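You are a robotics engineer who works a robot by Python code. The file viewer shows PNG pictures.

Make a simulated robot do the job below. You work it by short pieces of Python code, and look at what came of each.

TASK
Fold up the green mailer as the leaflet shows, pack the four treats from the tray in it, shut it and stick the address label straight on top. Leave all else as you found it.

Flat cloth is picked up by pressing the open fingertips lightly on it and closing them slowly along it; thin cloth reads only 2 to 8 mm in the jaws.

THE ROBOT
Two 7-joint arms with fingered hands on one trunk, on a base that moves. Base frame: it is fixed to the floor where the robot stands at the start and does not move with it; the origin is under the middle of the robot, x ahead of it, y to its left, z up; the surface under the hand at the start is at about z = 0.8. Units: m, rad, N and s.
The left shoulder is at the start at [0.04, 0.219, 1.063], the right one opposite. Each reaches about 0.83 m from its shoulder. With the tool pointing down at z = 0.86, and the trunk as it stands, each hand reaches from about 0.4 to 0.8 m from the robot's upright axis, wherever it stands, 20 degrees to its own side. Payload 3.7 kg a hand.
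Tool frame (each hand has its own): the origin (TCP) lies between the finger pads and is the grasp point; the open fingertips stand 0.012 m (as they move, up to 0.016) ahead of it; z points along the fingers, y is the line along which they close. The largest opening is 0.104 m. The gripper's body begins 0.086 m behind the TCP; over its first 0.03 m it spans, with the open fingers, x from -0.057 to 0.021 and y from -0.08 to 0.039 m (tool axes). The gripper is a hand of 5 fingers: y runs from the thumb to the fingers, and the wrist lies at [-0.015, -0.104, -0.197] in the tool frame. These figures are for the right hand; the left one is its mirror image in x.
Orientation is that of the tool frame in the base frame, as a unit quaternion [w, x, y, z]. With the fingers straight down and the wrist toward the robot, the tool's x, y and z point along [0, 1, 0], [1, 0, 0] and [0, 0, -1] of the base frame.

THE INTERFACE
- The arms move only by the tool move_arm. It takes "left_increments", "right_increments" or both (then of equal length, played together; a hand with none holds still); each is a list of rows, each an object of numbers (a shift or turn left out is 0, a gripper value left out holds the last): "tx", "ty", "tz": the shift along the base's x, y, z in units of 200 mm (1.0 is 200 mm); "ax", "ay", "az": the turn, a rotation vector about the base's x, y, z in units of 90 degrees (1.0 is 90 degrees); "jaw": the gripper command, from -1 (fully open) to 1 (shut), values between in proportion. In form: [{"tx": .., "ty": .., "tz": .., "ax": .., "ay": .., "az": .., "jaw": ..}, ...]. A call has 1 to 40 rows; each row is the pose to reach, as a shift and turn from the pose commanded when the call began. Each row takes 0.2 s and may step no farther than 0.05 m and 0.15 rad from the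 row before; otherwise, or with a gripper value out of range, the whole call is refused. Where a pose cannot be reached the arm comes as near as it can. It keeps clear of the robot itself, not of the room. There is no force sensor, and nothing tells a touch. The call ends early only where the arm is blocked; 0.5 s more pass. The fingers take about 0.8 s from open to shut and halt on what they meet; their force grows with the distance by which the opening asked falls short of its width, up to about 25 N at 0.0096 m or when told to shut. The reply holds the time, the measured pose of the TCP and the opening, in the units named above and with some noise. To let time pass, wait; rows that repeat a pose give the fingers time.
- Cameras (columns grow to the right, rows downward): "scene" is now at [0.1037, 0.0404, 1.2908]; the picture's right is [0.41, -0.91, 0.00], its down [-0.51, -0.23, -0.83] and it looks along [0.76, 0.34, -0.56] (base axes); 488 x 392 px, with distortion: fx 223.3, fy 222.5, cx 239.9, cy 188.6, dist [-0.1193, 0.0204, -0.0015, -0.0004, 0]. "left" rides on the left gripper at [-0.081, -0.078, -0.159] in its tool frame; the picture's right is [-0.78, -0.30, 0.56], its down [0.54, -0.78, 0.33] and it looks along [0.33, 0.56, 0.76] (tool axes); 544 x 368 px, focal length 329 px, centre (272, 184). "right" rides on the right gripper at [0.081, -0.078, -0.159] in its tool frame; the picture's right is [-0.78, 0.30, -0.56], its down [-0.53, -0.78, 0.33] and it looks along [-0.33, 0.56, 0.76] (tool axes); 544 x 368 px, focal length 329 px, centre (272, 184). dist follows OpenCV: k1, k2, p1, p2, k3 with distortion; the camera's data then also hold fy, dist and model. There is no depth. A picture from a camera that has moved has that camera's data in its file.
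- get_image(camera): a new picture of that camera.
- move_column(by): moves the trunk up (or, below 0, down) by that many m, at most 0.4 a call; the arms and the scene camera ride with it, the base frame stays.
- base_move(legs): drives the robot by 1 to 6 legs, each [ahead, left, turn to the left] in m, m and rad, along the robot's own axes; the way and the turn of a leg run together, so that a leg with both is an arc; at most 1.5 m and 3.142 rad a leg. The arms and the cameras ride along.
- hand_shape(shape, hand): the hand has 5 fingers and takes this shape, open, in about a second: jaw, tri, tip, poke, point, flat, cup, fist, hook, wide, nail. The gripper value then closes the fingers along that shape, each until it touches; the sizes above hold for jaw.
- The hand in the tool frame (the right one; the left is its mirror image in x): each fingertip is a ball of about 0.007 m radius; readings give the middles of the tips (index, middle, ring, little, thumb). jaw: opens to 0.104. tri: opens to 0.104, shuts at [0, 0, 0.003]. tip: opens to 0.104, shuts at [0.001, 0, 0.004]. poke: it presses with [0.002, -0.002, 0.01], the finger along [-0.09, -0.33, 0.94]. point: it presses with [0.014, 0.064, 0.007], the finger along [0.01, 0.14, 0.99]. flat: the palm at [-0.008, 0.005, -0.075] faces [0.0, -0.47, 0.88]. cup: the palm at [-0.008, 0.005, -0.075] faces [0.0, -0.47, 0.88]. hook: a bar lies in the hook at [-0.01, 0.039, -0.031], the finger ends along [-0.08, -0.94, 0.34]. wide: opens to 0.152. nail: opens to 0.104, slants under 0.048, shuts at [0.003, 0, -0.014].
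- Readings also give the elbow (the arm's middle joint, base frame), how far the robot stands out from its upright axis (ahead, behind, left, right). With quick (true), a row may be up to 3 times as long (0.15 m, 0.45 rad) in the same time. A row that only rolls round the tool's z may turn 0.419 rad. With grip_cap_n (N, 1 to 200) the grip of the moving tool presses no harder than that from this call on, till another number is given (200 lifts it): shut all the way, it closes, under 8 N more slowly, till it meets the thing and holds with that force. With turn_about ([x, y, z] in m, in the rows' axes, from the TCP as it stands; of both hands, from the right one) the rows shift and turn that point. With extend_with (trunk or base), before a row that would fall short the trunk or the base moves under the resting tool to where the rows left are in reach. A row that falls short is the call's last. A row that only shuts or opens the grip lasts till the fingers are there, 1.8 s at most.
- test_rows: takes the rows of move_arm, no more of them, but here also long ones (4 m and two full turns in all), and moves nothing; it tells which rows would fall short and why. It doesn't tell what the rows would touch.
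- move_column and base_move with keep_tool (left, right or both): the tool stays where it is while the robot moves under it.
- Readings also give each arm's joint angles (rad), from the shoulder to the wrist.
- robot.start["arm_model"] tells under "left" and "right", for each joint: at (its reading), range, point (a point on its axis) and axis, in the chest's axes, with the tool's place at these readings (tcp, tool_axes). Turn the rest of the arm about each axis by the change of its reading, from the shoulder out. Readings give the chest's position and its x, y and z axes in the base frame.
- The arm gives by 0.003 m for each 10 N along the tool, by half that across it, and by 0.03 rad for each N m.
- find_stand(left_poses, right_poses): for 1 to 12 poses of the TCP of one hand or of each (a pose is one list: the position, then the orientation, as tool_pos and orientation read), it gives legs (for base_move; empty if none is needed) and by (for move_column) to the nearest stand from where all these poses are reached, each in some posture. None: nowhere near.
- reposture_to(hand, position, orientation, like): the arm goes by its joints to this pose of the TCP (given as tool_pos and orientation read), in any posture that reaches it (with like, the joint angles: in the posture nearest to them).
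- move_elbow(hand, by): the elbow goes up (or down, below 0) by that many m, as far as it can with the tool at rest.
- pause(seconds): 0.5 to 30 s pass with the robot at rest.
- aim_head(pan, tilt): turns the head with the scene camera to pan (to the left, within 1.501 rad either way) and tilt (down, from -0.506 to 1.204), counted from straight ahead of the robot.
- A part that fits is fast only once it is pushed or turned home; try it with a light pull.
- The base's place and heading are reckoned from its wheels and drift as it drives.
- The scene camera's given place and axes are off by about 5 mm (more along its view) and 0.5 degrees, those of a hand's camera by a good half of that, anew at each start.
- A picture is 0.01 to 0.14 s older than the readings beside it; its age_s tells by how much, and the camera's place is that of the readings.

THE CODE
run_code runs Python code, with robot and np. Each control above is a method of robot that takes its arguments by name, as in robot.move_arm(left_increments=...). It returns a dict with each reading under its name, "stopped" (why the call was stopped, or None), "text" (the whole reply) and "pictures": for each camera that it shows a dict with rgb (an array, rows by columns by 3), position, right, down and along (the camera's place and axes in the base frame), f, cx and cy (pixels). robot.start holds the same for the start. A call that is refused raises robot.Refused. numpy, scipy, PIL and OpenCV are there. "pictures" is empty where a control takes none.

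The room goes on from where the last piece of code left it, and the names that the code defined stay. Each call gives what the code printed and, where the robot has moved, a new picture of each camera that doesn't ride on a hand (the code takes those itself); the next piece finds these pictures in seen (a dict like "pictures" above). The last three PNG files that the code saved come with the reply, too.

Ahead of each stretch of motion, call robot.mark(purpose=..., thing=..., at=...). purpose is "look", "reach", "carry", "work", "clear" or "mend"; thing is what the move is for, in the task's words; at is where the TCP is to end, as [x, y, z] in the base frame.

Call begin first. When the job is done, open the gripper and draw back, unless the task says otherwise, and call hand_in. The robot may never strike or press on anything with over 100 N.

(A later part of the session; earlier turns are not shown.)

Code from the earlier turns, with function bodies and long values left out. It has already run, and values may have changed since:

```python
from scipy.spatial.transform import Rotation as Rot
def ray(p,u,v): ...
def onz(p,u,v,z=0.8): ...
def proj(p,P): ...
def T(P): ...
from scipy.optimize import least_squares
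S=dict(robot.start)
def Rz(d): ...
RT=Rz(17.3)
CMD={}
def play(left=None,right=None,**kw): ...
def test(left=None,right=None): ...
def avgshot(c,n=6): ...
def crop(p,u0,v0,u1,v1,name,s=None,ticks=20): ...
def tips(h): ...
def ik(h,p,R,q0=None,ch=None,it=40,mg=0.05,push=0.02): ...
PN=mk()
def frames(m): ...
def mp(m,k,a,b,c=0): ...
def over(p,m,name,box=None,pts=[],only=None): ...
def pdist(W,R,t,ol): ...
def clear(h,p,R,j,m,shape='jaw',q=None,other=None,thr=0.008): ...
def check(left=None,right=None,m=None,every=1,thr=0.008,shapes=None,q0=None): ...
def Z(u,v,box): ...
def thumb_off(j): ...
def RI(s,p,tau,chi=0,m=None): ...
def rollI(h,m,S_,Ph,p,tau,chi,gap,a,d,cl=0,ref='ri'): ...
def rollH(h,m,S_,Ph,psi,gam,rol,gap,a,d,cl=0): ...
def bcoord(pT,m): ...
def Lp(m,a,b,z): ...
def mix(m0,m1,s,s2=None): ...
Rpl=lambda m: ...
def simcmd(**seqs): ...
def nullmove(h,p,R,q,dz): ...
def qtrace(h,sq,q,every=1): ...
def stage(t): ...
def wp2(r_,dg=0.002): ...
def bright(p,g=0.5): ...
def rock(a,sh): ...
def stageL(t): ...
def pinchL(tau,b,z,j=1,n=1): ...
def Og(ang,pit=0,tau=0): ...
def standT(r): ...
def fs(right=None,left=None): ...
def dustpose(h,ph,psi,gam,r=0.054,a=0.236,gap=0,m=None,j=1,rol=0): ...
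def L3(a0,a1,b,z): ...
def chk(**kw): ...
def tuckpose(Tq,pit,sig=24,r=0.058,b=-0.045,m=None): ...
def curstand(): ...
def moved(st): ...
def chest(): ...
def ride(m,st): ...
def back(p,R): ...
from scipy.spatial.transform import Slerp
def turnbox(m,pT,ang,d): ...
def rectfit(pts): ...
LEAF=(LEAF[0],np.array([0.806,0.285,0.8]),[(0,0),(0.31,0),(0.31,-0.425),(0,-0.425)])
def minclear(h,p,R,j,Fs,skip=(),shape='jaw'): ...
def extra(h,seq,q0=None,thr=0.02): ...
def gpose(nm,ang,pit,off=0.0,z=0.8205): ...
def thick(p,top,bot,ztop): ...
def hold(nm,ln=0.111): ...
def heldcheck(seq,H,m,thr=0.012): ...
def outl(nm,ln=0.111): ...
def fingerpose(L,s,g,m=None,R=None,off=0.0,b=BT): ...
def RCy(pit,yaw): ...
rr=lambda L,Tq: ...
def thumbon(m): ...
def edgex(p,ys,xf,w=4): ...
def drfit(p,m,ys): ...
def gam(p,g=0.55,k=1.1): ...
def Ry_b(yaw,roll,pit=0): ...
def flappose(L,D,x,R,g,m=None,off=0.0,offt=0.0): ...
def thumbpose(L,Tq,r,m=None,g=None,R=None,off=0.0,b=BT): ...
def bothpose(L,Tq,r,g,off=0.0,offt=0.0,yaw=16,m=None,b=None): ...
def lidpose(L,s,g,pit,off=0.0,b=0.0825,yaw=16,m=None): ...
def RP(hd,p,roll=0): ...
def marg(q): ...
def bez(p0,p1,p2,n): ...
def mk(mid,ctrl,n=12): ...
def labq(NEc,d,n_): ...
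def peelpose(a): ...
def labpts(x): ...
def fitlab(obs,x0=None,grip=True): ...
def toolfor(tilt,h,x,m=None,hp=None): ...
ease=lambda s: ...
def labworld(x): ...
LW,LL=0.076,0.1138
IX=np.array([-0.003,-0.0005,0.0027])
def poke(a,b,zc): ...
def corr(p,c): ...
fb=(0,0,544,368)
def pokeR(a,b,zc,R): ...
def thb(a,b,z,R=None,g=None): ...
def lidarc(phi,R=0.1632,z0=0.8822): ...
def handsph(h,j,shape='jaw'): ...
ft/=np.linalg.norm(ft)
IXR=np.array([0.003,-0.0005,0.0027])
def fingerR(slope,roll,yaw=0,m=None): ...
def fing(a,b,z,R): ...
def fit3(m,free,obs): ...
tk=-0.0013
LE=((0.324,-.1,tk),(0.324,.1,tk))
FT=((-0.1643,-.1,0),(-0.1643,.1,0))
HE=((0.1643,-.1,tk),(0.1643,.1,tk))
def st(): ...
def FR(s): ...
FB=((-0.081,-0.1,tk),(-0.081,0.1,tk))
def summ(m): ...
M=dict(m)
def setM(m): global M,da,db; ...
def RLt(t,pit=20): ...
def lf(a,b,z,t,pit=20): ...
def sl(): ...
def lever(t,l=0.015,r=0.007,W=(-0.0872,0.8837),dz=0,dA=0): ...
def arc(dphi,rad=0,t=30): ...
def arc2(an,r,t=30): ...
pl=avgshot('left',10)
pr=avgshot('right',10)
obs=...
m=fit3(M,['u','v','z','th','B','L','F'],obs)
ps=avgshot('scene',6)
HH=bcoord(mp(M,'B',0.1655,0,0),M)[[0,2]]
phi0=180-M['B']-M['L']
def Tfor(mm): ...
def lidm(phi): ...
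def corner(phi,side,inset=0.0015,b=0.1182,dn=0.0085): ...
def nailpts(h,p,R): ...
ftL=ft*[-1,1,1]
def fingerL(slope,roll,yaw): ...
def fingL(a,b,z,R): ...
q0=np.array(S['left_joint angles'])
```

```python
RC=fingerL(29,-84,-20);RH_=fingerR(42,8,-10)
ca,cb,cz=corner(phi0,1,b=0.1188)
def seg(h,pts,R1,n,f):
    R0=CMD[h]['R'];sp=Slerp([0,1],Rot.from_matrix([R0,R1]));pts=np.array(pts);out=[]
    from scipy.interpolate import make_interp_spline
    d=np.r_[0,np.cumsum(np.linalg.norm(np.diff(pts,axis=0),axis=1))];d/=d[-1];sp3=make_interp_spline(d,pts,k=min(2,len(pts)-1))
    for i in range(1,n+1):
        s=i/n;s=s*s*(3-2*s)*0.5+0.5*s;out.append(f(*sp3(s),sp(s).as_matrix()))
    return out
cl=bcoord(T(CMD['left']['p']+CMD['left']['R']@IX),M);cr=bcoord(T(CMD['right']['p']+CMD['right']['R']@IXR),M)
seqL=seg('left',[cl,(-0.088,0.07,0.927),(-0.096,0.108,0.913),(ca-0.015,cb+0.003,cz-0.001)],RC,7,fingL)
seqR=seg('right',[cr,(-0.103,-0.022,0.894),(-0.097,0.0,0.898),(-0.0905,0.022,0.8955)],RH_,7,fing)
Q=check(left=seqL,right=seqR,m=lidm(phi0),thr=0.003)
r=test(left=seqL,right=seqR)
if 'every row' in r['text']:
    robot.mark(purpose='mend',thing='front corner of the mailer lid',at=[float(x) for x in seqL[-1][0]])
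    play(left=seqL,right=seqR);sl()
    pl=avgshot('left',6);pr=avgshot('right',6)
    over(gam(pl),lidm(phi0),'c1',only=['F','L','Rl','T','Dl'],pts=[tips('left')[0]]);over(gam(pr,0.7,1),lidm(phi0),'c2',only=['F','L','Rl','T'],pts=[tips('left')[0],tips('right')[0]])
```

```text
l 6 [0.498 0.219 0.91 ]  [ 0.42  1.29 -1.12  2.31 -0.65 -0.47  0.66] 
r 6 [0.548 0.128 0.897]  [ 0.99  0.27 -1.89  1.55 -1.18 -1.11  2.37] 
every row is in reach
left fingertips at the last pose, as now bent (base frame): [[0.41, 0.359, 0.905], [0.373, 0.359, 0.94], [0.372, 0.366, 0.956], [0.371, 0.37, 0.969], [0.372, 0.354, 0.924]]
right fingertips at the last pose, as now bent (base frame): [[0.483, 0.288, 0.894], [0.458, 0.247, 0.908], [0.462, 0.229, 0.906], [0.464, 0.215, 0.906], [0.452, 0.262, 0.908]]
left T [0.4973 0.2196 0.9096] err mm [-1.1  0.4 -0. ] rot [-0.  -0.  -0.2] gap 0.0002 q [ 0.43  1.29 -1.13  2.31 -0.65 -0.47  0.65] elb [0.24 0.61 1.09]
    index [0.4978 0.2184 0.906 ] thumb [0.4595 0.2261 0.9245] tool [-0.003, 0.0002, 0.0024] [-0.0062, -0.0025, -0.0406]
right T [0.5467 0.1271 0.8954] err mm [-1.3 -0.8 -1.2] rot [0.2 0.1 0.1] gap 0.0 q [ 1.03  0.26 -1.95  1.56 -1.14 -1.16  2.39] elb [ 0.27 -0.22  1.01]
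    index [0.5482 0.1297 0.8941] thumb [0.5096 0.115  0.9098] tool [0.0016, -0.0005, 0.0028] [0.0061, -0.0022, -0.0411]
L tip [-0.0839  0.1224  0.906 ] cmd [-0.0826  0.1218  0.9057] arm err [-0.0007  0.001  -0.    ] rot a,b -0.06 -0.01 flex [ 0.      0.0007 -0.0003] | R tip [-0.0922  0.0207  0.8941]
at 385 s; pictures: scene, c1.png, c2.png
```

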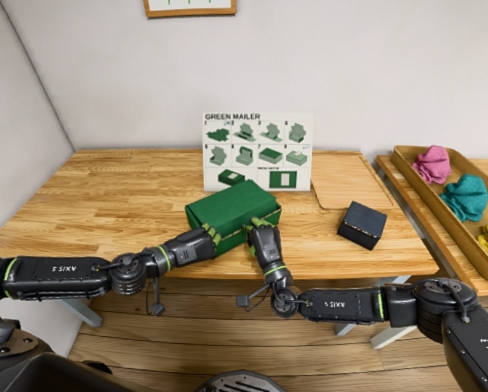

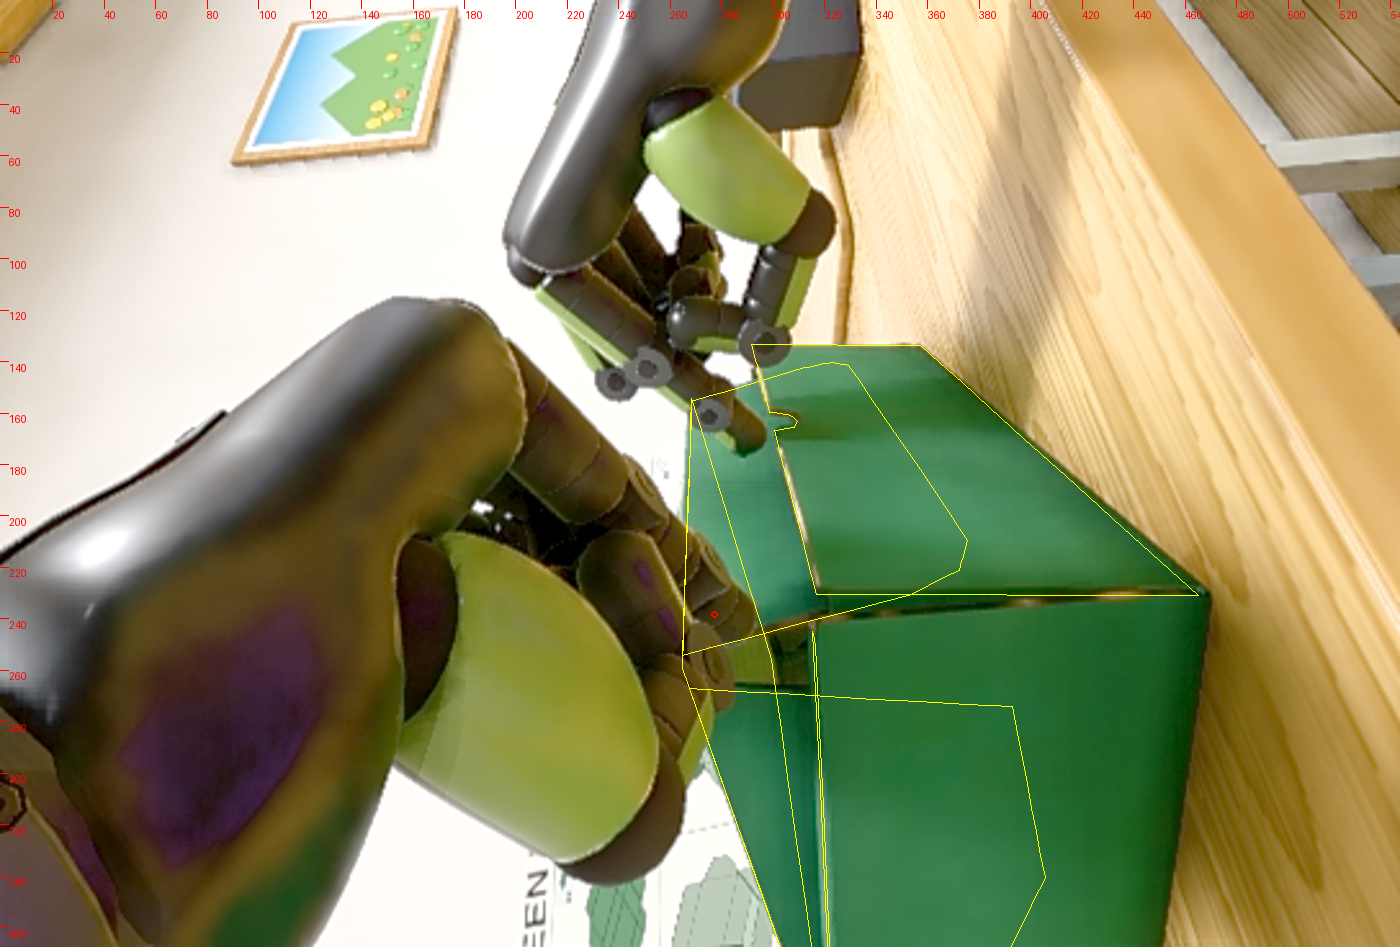

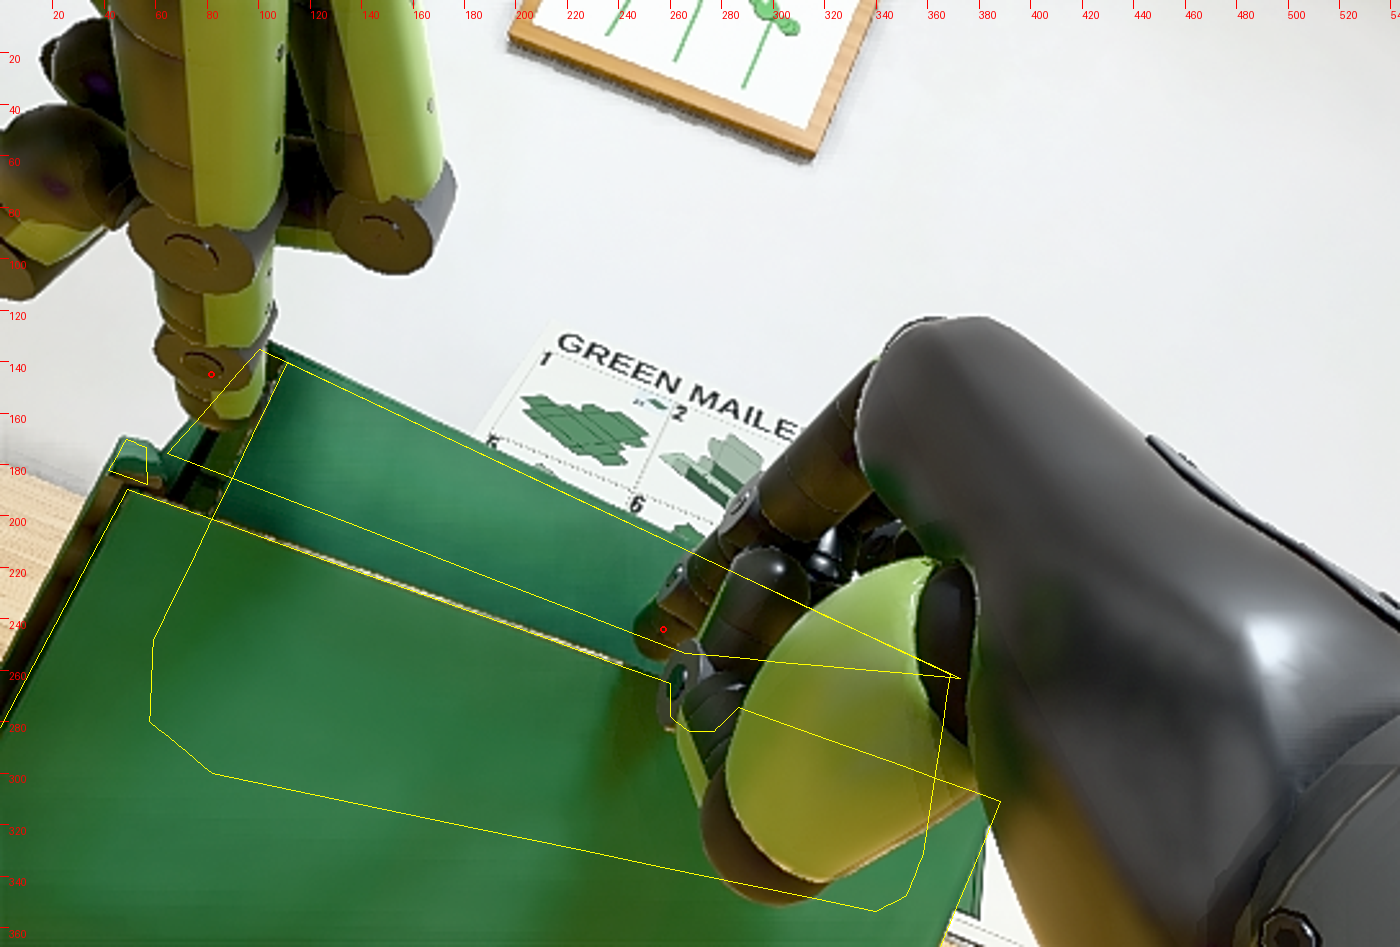

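```python
def cor(phi,R=None,inset=0.0045,b=0.1175):
    a,b,z=corner(phi,1,inset=inset,b=b);return fingL(a,b,z,RC if R is None else R)
seqL=[fingL(a,b,z,RC) for a,b,z in[(-0.076,0.1205,0.9015),(-0.069,0.1195,0.8995),(-0.0645,0.118,0.900)]]+[cor(p) for p in(10.5,12.5,15.5,19,22,24)]
seqR=[fing(a,0.022,z,RH_) for a,z in[(-0.089,0.892),(-0.089,0.8885),(-0.0895,0.8858)]]
robot.mark(purpose='mend',thing='lid of the mailer, lifted by its corner to look for the address label',at=[float(x) for x in cor(45)[0]])
play(left=seqL,right=seqR);sl()
pl=avgshot('left',4);pr=avgshot('right',4)
over(gam(pl),lidm(24),'c1',only=['F','L','Rl','T','Dl'],pts=[tips('left')[0]]);over(gam(pr,0.7,1),lidm(24),'c2',only=['F','L','Rl','T'],pts=[tips('left')[0],tips('right')[0]])
```

```text
left T [0.5219 0.2321 0.943 ] err mm [-0.8  1.6 -0.3] rot [-0.1  0.2 -0.3] gap 0.0002 q [ 0.56  1.35 -1.12  2.31 -0.44 -0.4   0.58] elb [0.24 0.62 1.11]
    index [0.5231 0.2311 0.9399] thumb [0.4842 0.2387 0.958 ] tool [-0.0022, 0.0002, 0.0027] [-0.0062, -0.0025, -0.0406]
right T [0.5491 0.1275 0.8894] err mm [ 0.3 -1.   2.5] rot [ 0.2 -0.2 -0.3] gap 0.0 q [ 1.02  0.25 -1.96  1.52 -1.16 -1.16  2.42] elb [ 0.26 -0.21  1.01]
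    index [0.5501 0.1305 0.8902] thumb [0.5119 0.1156 0.9036] tool [0.0025, 0.0012, 0.0018] [0.0061, -0.0022, -0.0411]
L tip [-0.0558  0.1186  0.9399] cmd [-0.0561  0.1175  0.9394] arm err [ 0.0002  0.0017 -0.0003] rot a,b -0.01 0.21 flex [0.0008 0.0007 0.    ] | R tip [-0.0901  0.0203  0.8902]
at 387 s; pictures: scene, c1.png, c2.png
```

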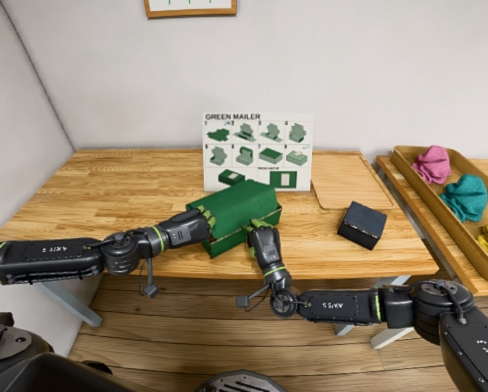

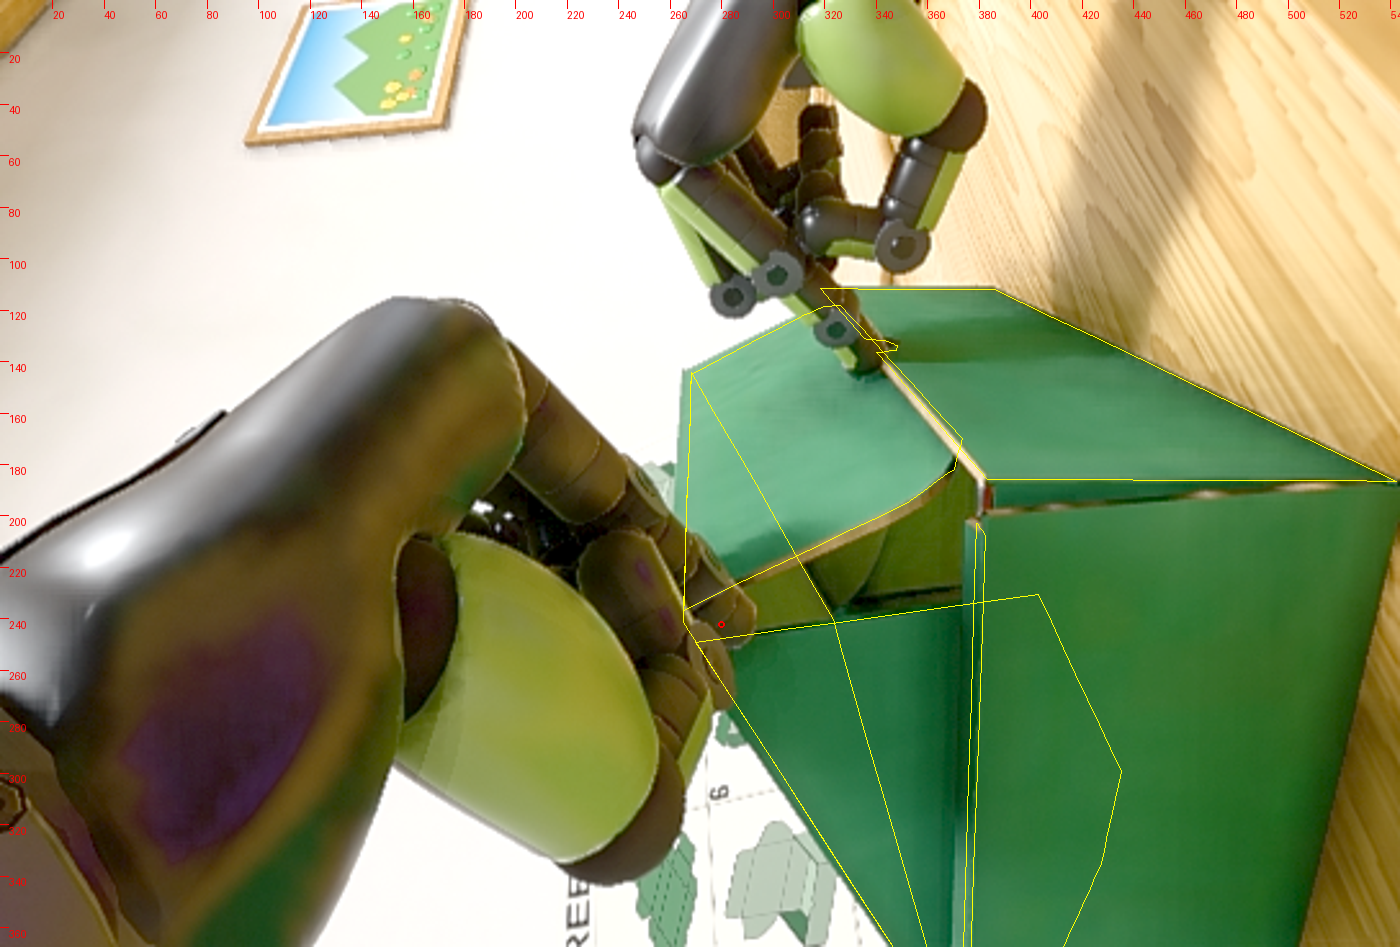

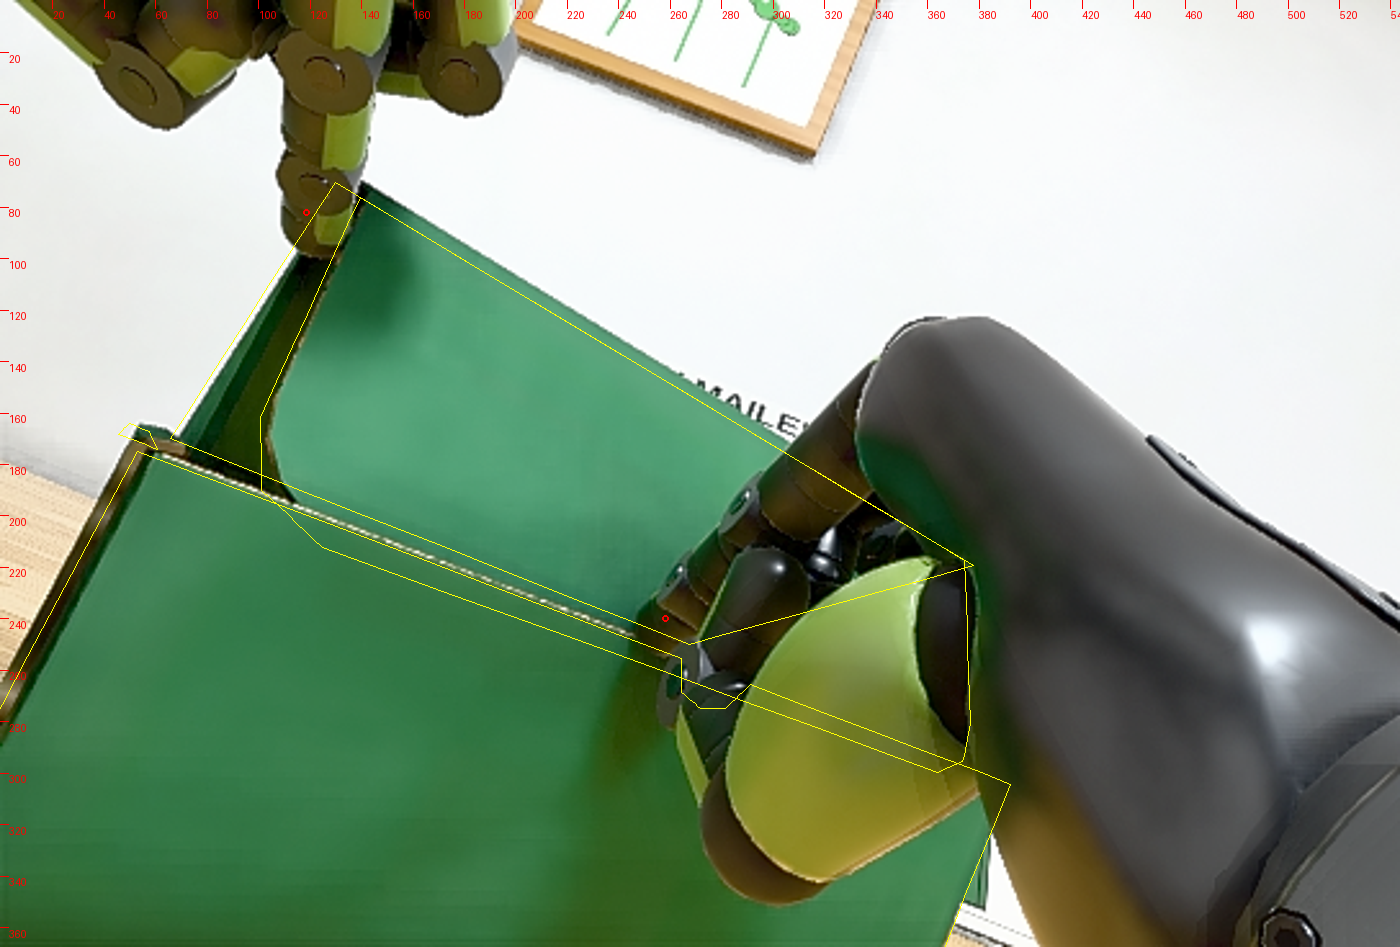

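```python
seqL=[cor(p) for p in(26.5,29,32,35.5,39.5,43,45)]
R2=fingerR(55,8,-10)
seqR=[fing(-0.0895,0.022,0.8858,RH_),fing(-0.0895,0.022,0.8858,RH_),fing(-0.096,0.022,0.892,RH_),fing(-0.115,0.015,0.896,fingerR(45,8,-10)),fing(-0.135,0.0,0.902,fingerR(50,8,-10)),fing(-0.15,-0.02,0.91,R2),fing(-0.155,-0.035,0.915,fingerR(58,8,-10))]
robot.mark(purpose='mend',thing='lid of the mailer, lifted by its corner to look for the address label',at=[float(x) for x in cor(45)[0]])
play(left=seqL,right=seqR);sl()
pl=avgshot('left',6);pr=avgshot('right',6);ps=avgshot('scene',6)
over(gam(pl),lidm(46),'c1',only=['F','L','Rl','T','Dl'],pts=[tips('left')[0]]);crop(gam(pr,0.6,1),0,0,544,368,'c2');crop(gam(ps,0.6,1.1),170,150,310,280,'c3')
```

```text
left T [0.547  0.2477 0.9898] err mm [ 0.1  0.7 -1.6] rot [ 0.   0.  -0.3] gap 0.0002 q [ 0.77  1.44 -1.14  2.3  -0.11 -0.31  0.4 ] elb [0.25 0.63 1.14]
    index [0.5498 0.2427 0.9868] thumb [0.5093 0.2544 1.0047] tool [-0.002, 0.0041, 0.0046] [-0.0062, -0.0025, -0.0406]
right T [0.5252 0.044  0.9157] err mm [-1.9 -0.6 -1. ] rot [ 0.5 -0.2 -0.2] gap 0.0 q [ 1.23  0.57 -1.97  1.93 -0.79 -0.97  2.2 ] elb [ 0.24 -0.31  1.08]
    index [0.5262 0.0478 0.9148] thumb [0.4929 0.0341 0.94  ] tool [0.003, 0.0003, 0.0026] [0.0061, -0.0022, -0.0411]
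L tip [-0.0271  0.1131  0.9868] cmd [-0.0268  0.1175  0.9874] arm err [ 0.0005  0.0006 -0.0016] rot a,b 0.03 0.02 flex [0.001  0.0046 0.0019] | R tip [-0.1565 -0.0347  0.9148]
at 389 s; pictures: scene, c1.png, c2.png, c3.png
```

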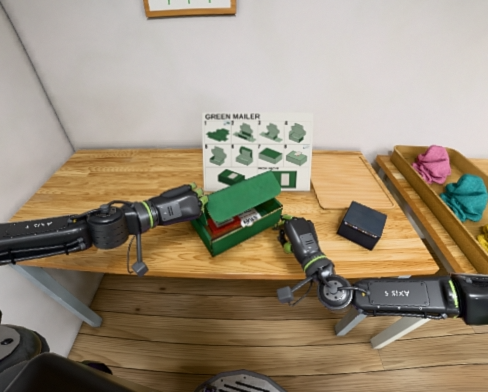

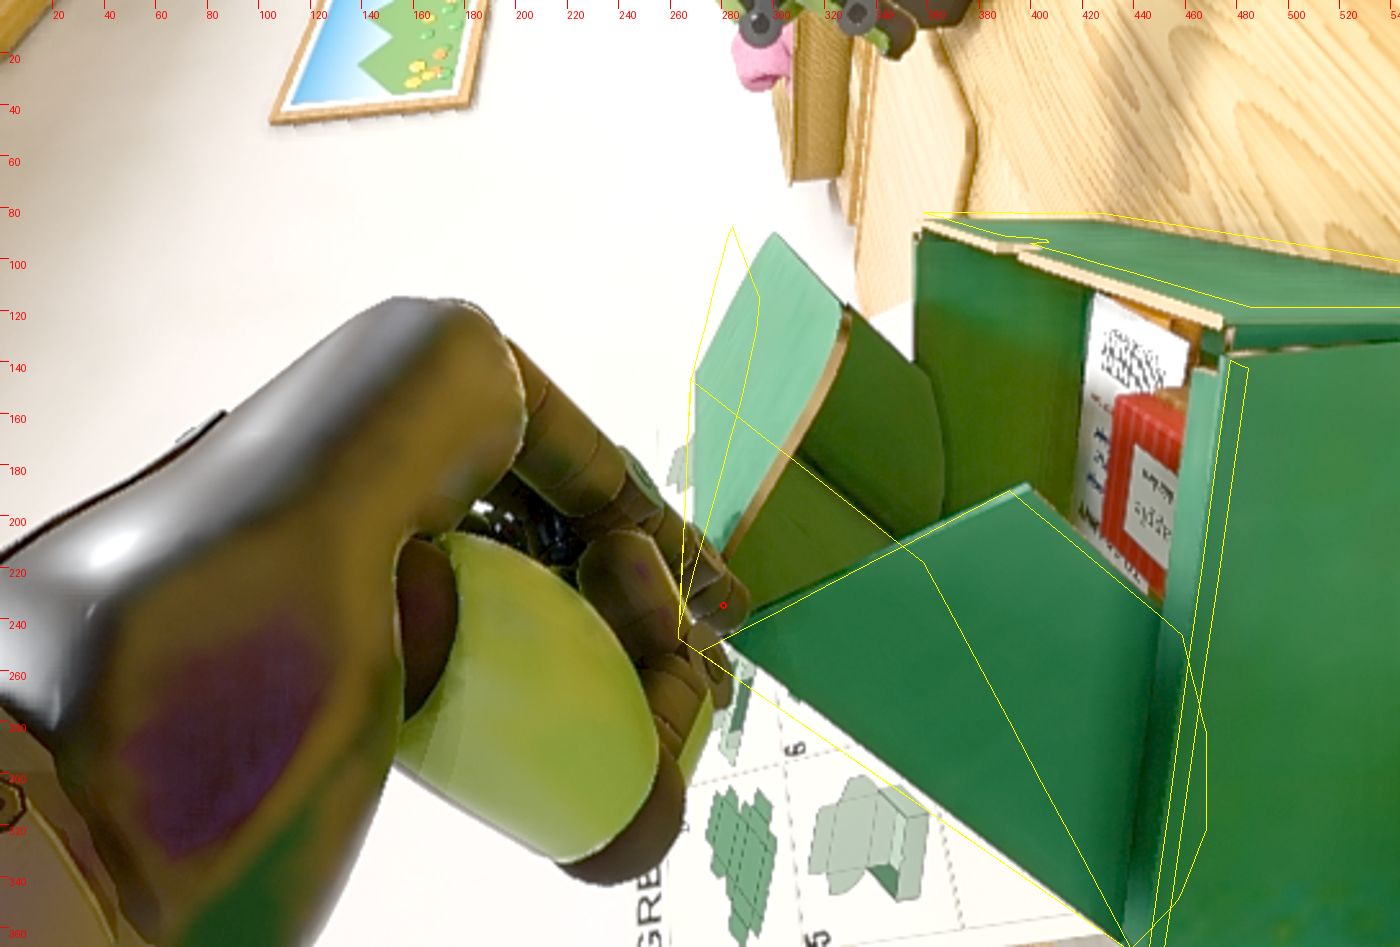

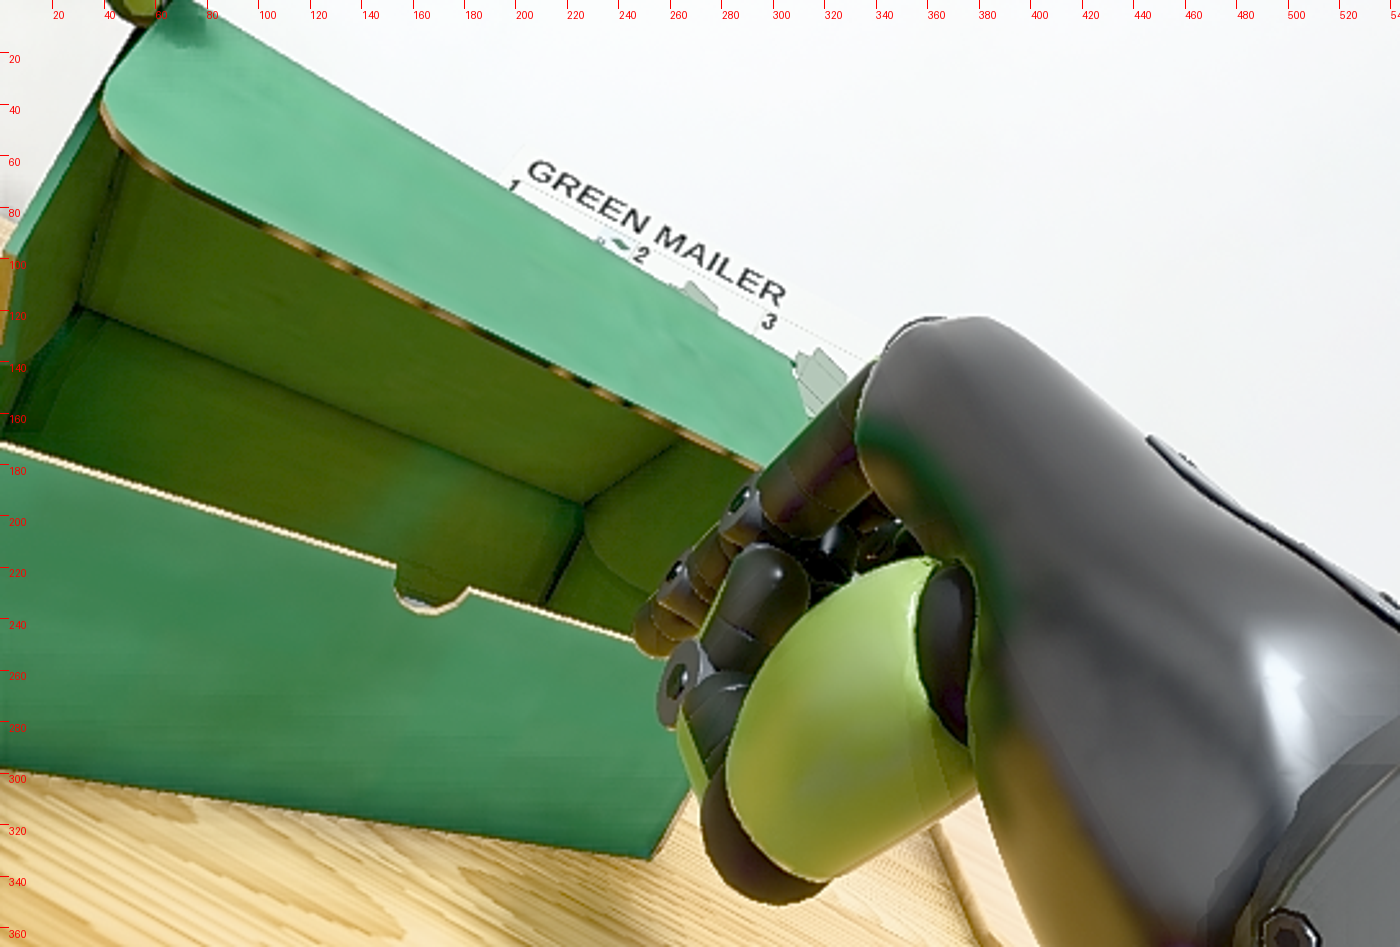

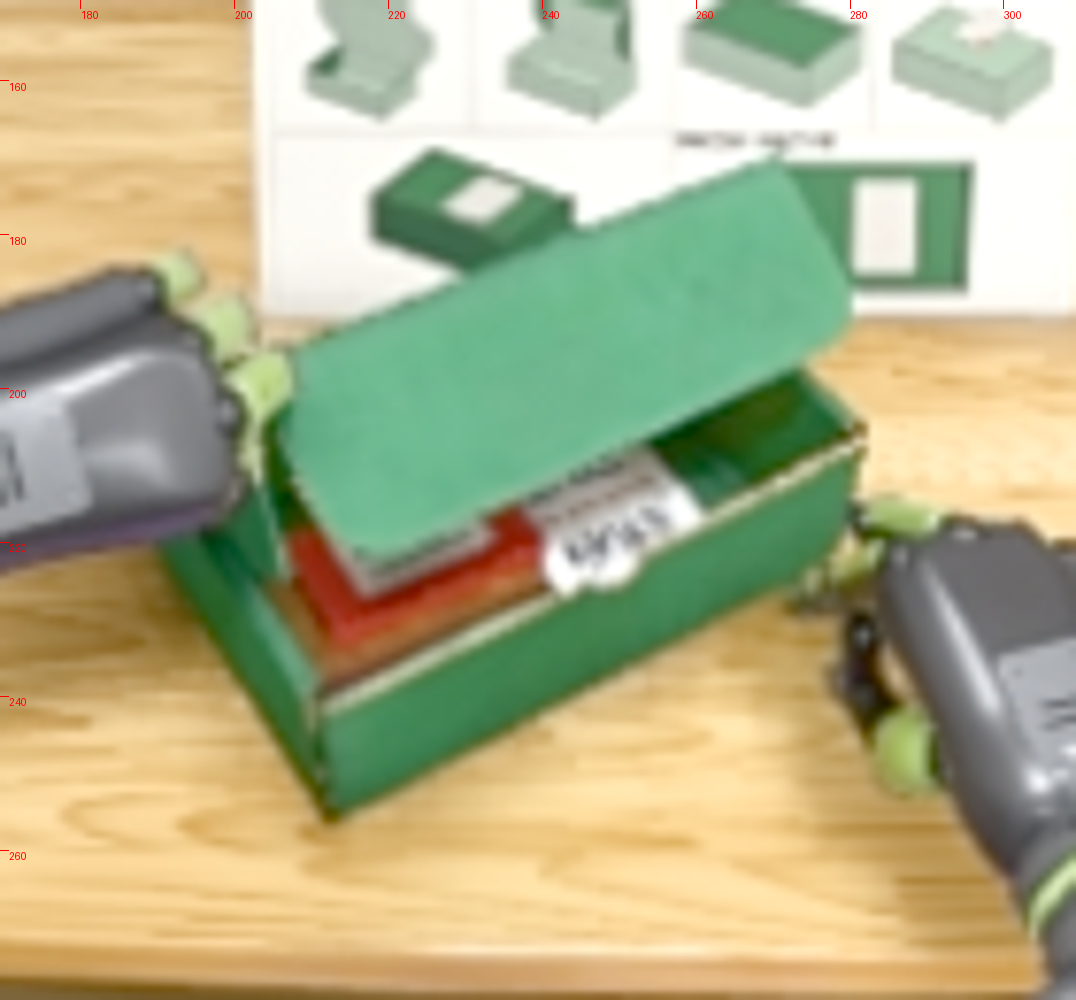

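```python
pl=avgshot('left',12);pr=avgshot('right',8);ps=avgshot('scene',12)
bI=(395,100,495,250);crop(gam(pl,0.8,1.0),*bI,'c1');bS=(195,195,285,255);crop(gam(ps,0.75,1.05),*bS,'c2')
obs=[(pl,'F',(-0.1643,0.1255,0),None,Z(1222,322,fb)),(pl,'F',(-0.1643,-0.1255,0),None,Z(922,224,fb)),(pl,'F',(-0.1643,0.011,0),None,Z(1020,255,fb)),(pl,'F',(-0.081,-0.1255,tk),None,Z(1095,220,fb)),(pl,'F',*FB,Z(1395,268,fb)),
(pl,'L',*LE,Z(695,380,fb)),(pl,'L',(0.17,0.1178,tk),(0.32,0.1178,tk),Z(1115,935,fb)),(pl,'L',(0.17,0.1178,tk),(0.32,0.1178,tk),Z(750,652,fb)),
(pl,'T',(0.399,-0.09,0),(0.399,0.09,0),Z(780,238,fb)),(pl,'T',(0.399,0.093,0),None,Z(847,310,fb)),
(pr,'F',*FT,Z(5,444,fb)),(pr,'F',(-0.1643,-0.011,0),None,Z(470,590,fb)),(pr,'F',(-0.1643,0.011,0),None,Z(396,567,fb)),(pr,'F',*FB,Z(10,770,fb)),(pr,'F',(-0.081,-0.1255,tk),None,Z(650,858,fb)),
(pr,'L',*LE,Z(200,2,fb)),(pr,'L',*LE,Z(790,358,fb)),(pr,'T',(0.399,-0.09,0),(0.399,0.09,0),Z(300,243,fb)),(pr,'T',(0.399,-0.09,0),(0.399,0.09,0),Z(740,460,fb)),(pr,'L',(0.1665,-0.1,0.0013),(0.1665,0.1,0.0013),Z(80,308,fb)),(pr,'L',(0.1665,-0.1,0.0013),(0.1665,0.1,0.0013),Z(580,505,fb))]
m=fit3(lidm(46),['u','v','z','th','B','L','F','T'],obs);summ(m)
```

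```text
{'u': 0.6438, 'v': 0.1604, 'z': 0.8003, 'th': 34.6013, 'B': 86.5692, 'L': 49.6845, 'F': 85.3547, 'T': 76.6131} [ 0.2  0.2 -1.1  0.1 -0.   0.7  0.2 -0.  -0.6  0.4  0.7  2.   0.5 -0.  -1.3  1.   0.4  0.2  1.   0.5  0.7 -0.9  1.1 -0.1 -0.7  0.8 -0.  -1.  -0.7]
lid edge [-0.0275  0.      0.9952] wall [-0.0877 -0.      0.8833] hinge [ 0.0861 -0.      0.8846] R [-0.1608 -0.0259  0.9148] L [-0.0306  0.1211  0.9868]
at 389 s; pictures: c1.png, c2.png
```

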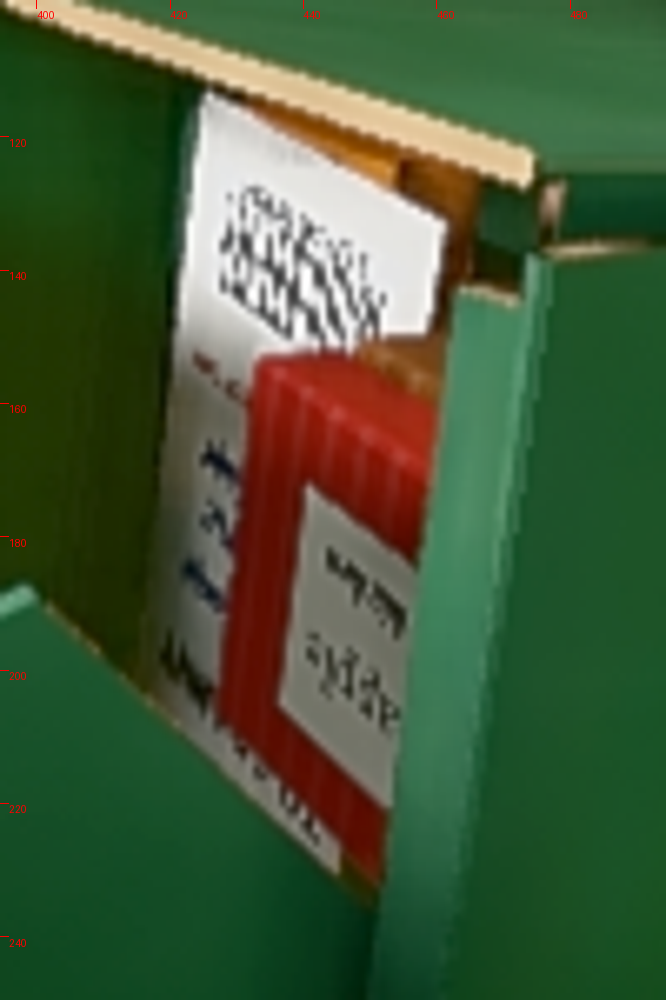

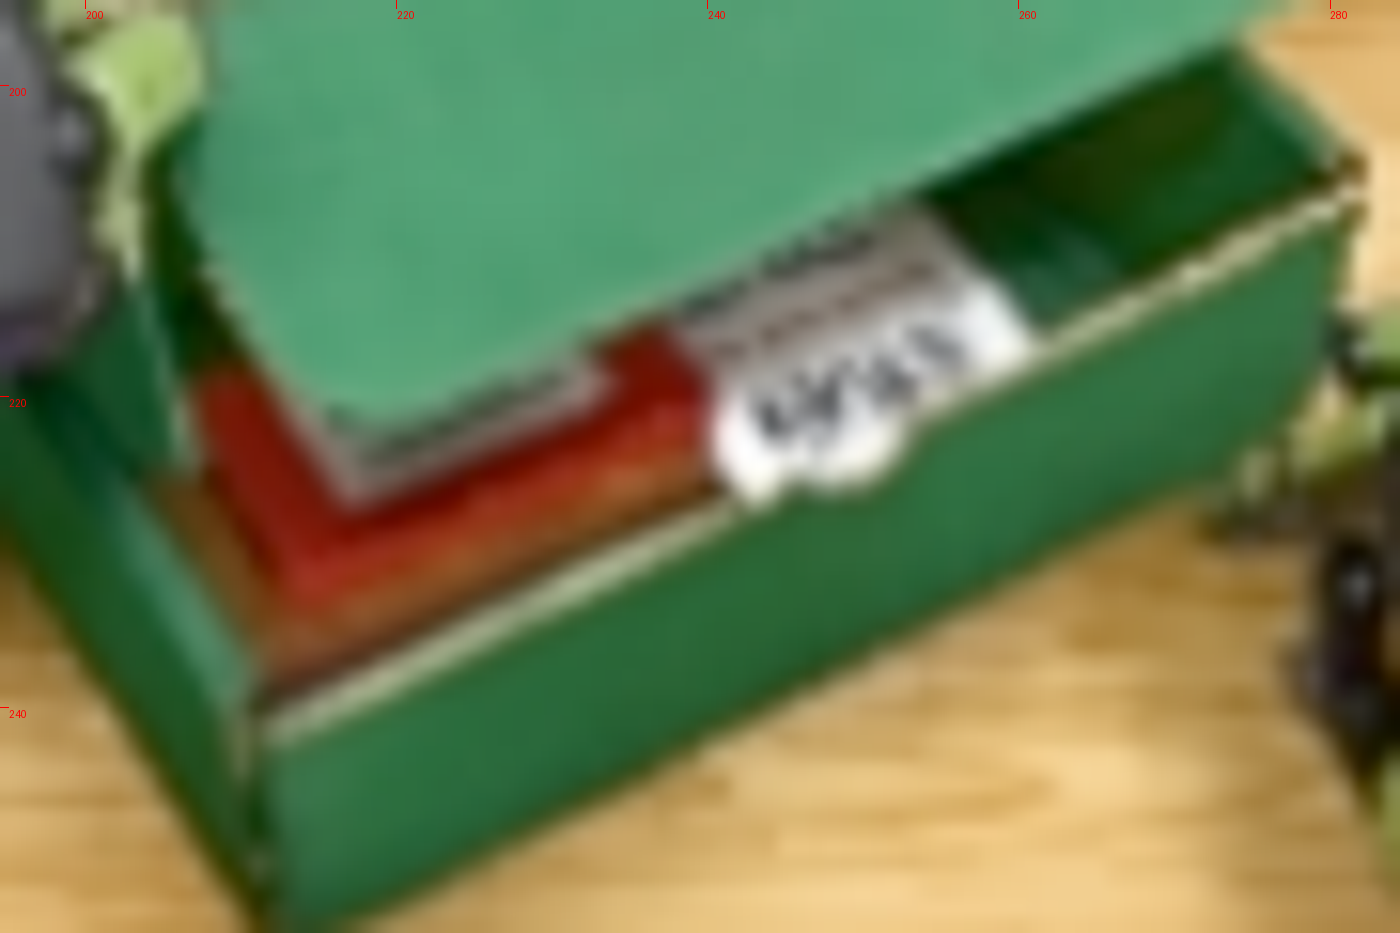

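```python
setM(m);HH=bcoord(mp(M,'B',0.1655,0,0),M)[[0,2]]
LCB={'nl':(-LL/2,LW/2,0),'nr':(-LL/2,-LW/2,0),'fl':(LL/2,LW/2,0),'fr':(LL/2,-LW/2,0)}
def labW(x,k,m=None):
    m=m or M;q=np.array(LCB[k] if isinstance(k,str) else k);return Lp(m,*(x[:3]+Rot.from_euler('ZYX',x[3:],degrees=True).apply(q)))
def fitlab2(obs,x0):
    def f(x):
        r=[]
        for p,k,(u,v) in obs:
            w=0.4 if p is ps else 1
            if len(k)==2:r+=list(w*(proj(p,labW(x,k))-[u,v]))
            else:
                o=p['position'];n=np.cross(labW(x,k[:2])-o,labW(x,k[2:])-o);r.append(w*p['f']*(ray(p,u,v)@n)/np.linalg.norm(n))
        return np.array(r)
    s=least_squares(f,x0,x_scale=[.001]*3+[1]*3);x=s.x;print(np.round(x,4),np.round(s.fun,1))
    for k in LCB:print('  ',k,bcoord(T(labW(x,k)),M).round(4))
    return x
obs=[(pl,'nl',Z(447,222,bI)),(pl,'nlnr',Z(245,106,bI)),(pl,'nrfr',Z(202,100,bI)),(pl,'nrfr',Z(142,680,bI)),(pl,'nlfl',Z(432,330,bI)),(pl,'nlfl',Z(342,865,bI)),
(ps,'nrfr',Z(925,198,bS)),(ps,'nrfr',Z(1035,340,bS)),(ps,'nlfl',Z(715,460,bS))]
for x0 in([0,-0.02,0.83,0,0,20],[0,-0.02,0.82,0,0,0]):XL=fitlab2(obs,np.array(x0,float))
for nm,uv,zz in[('red near right top',(258,358),0.84),('fudge near right top',(365,342),0.827),('flapjack near left top',(402,160),0.8166)]:print(nm,bcoord(T(onz(pl,*Z(*uv,bI),zz)),M).round(4))
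for nm,uv,zz in[('red near left top',(290,580),0.84),('red near right top',(700,385),0.84),('fudge nl',(235,640),0.827)]:print(nm,bcoord(T(onz(ps,*Z(*uv,bS),zz)),M).round(4))
pts=[T(labW(XL,k)) for k in LCB]
over(gam(pl),M,'c1',box=(330,70,544,300),only=['F','Rl','Rr'],pts=pts);over(gam(pr,0.5,1.1),M,'c2',box=(120,190,220,260),only=['F'],pts=pts);over(gam(ps),M,'c3',box=bS,only=['F','T'],pts=pts)
```

```text
[ 0.002  -0.0457  0.8177 -5.8299  0.7348 -0.537 ] [ 0.1  0.  -0.   0.1 -0.2 -0.2  0.2  0.1  0.1 -0.2]
   nl [-0.0508 -0.0021  0.8181]
   nr [-0.0585 -0.0778  0.8188]
   fl [ 0.0624 -0.0137  0.8166]
   fr [ 0.0547 -0.0893  0.8174]
[ 0.002  -0.0457  0.8177 -5.8299  0.7348 -0.537 ] [ 0.1  0.  -0.   0.1 -0.2 -0.2  0.2  0.1  0.1 -0.2]
   nl [-0.0508 -0.0021  0.8181]
   nr [-0.0585 -0.0778  0.8188]
   fl [ 0.0624 -0.0137  0.8166]
   fr [ 0.0547 -0.0893  0.8174]
red near right top [-0.0324 -0.0066  0.84  ]
fudge near right top [-0.0345 -0.0032  0.827 ]
flapjack near left top [-0.0562 -0.0181  0.8166]
red near left top [-0.0238  0.0951  0.84  ]
red near right top [-0.025  -0.0014  0.84  ]
fudge nl [-0.0217  0.1078  0.827 ]
at 389 s; pictures: c1.png, c2.png, c3.png
```

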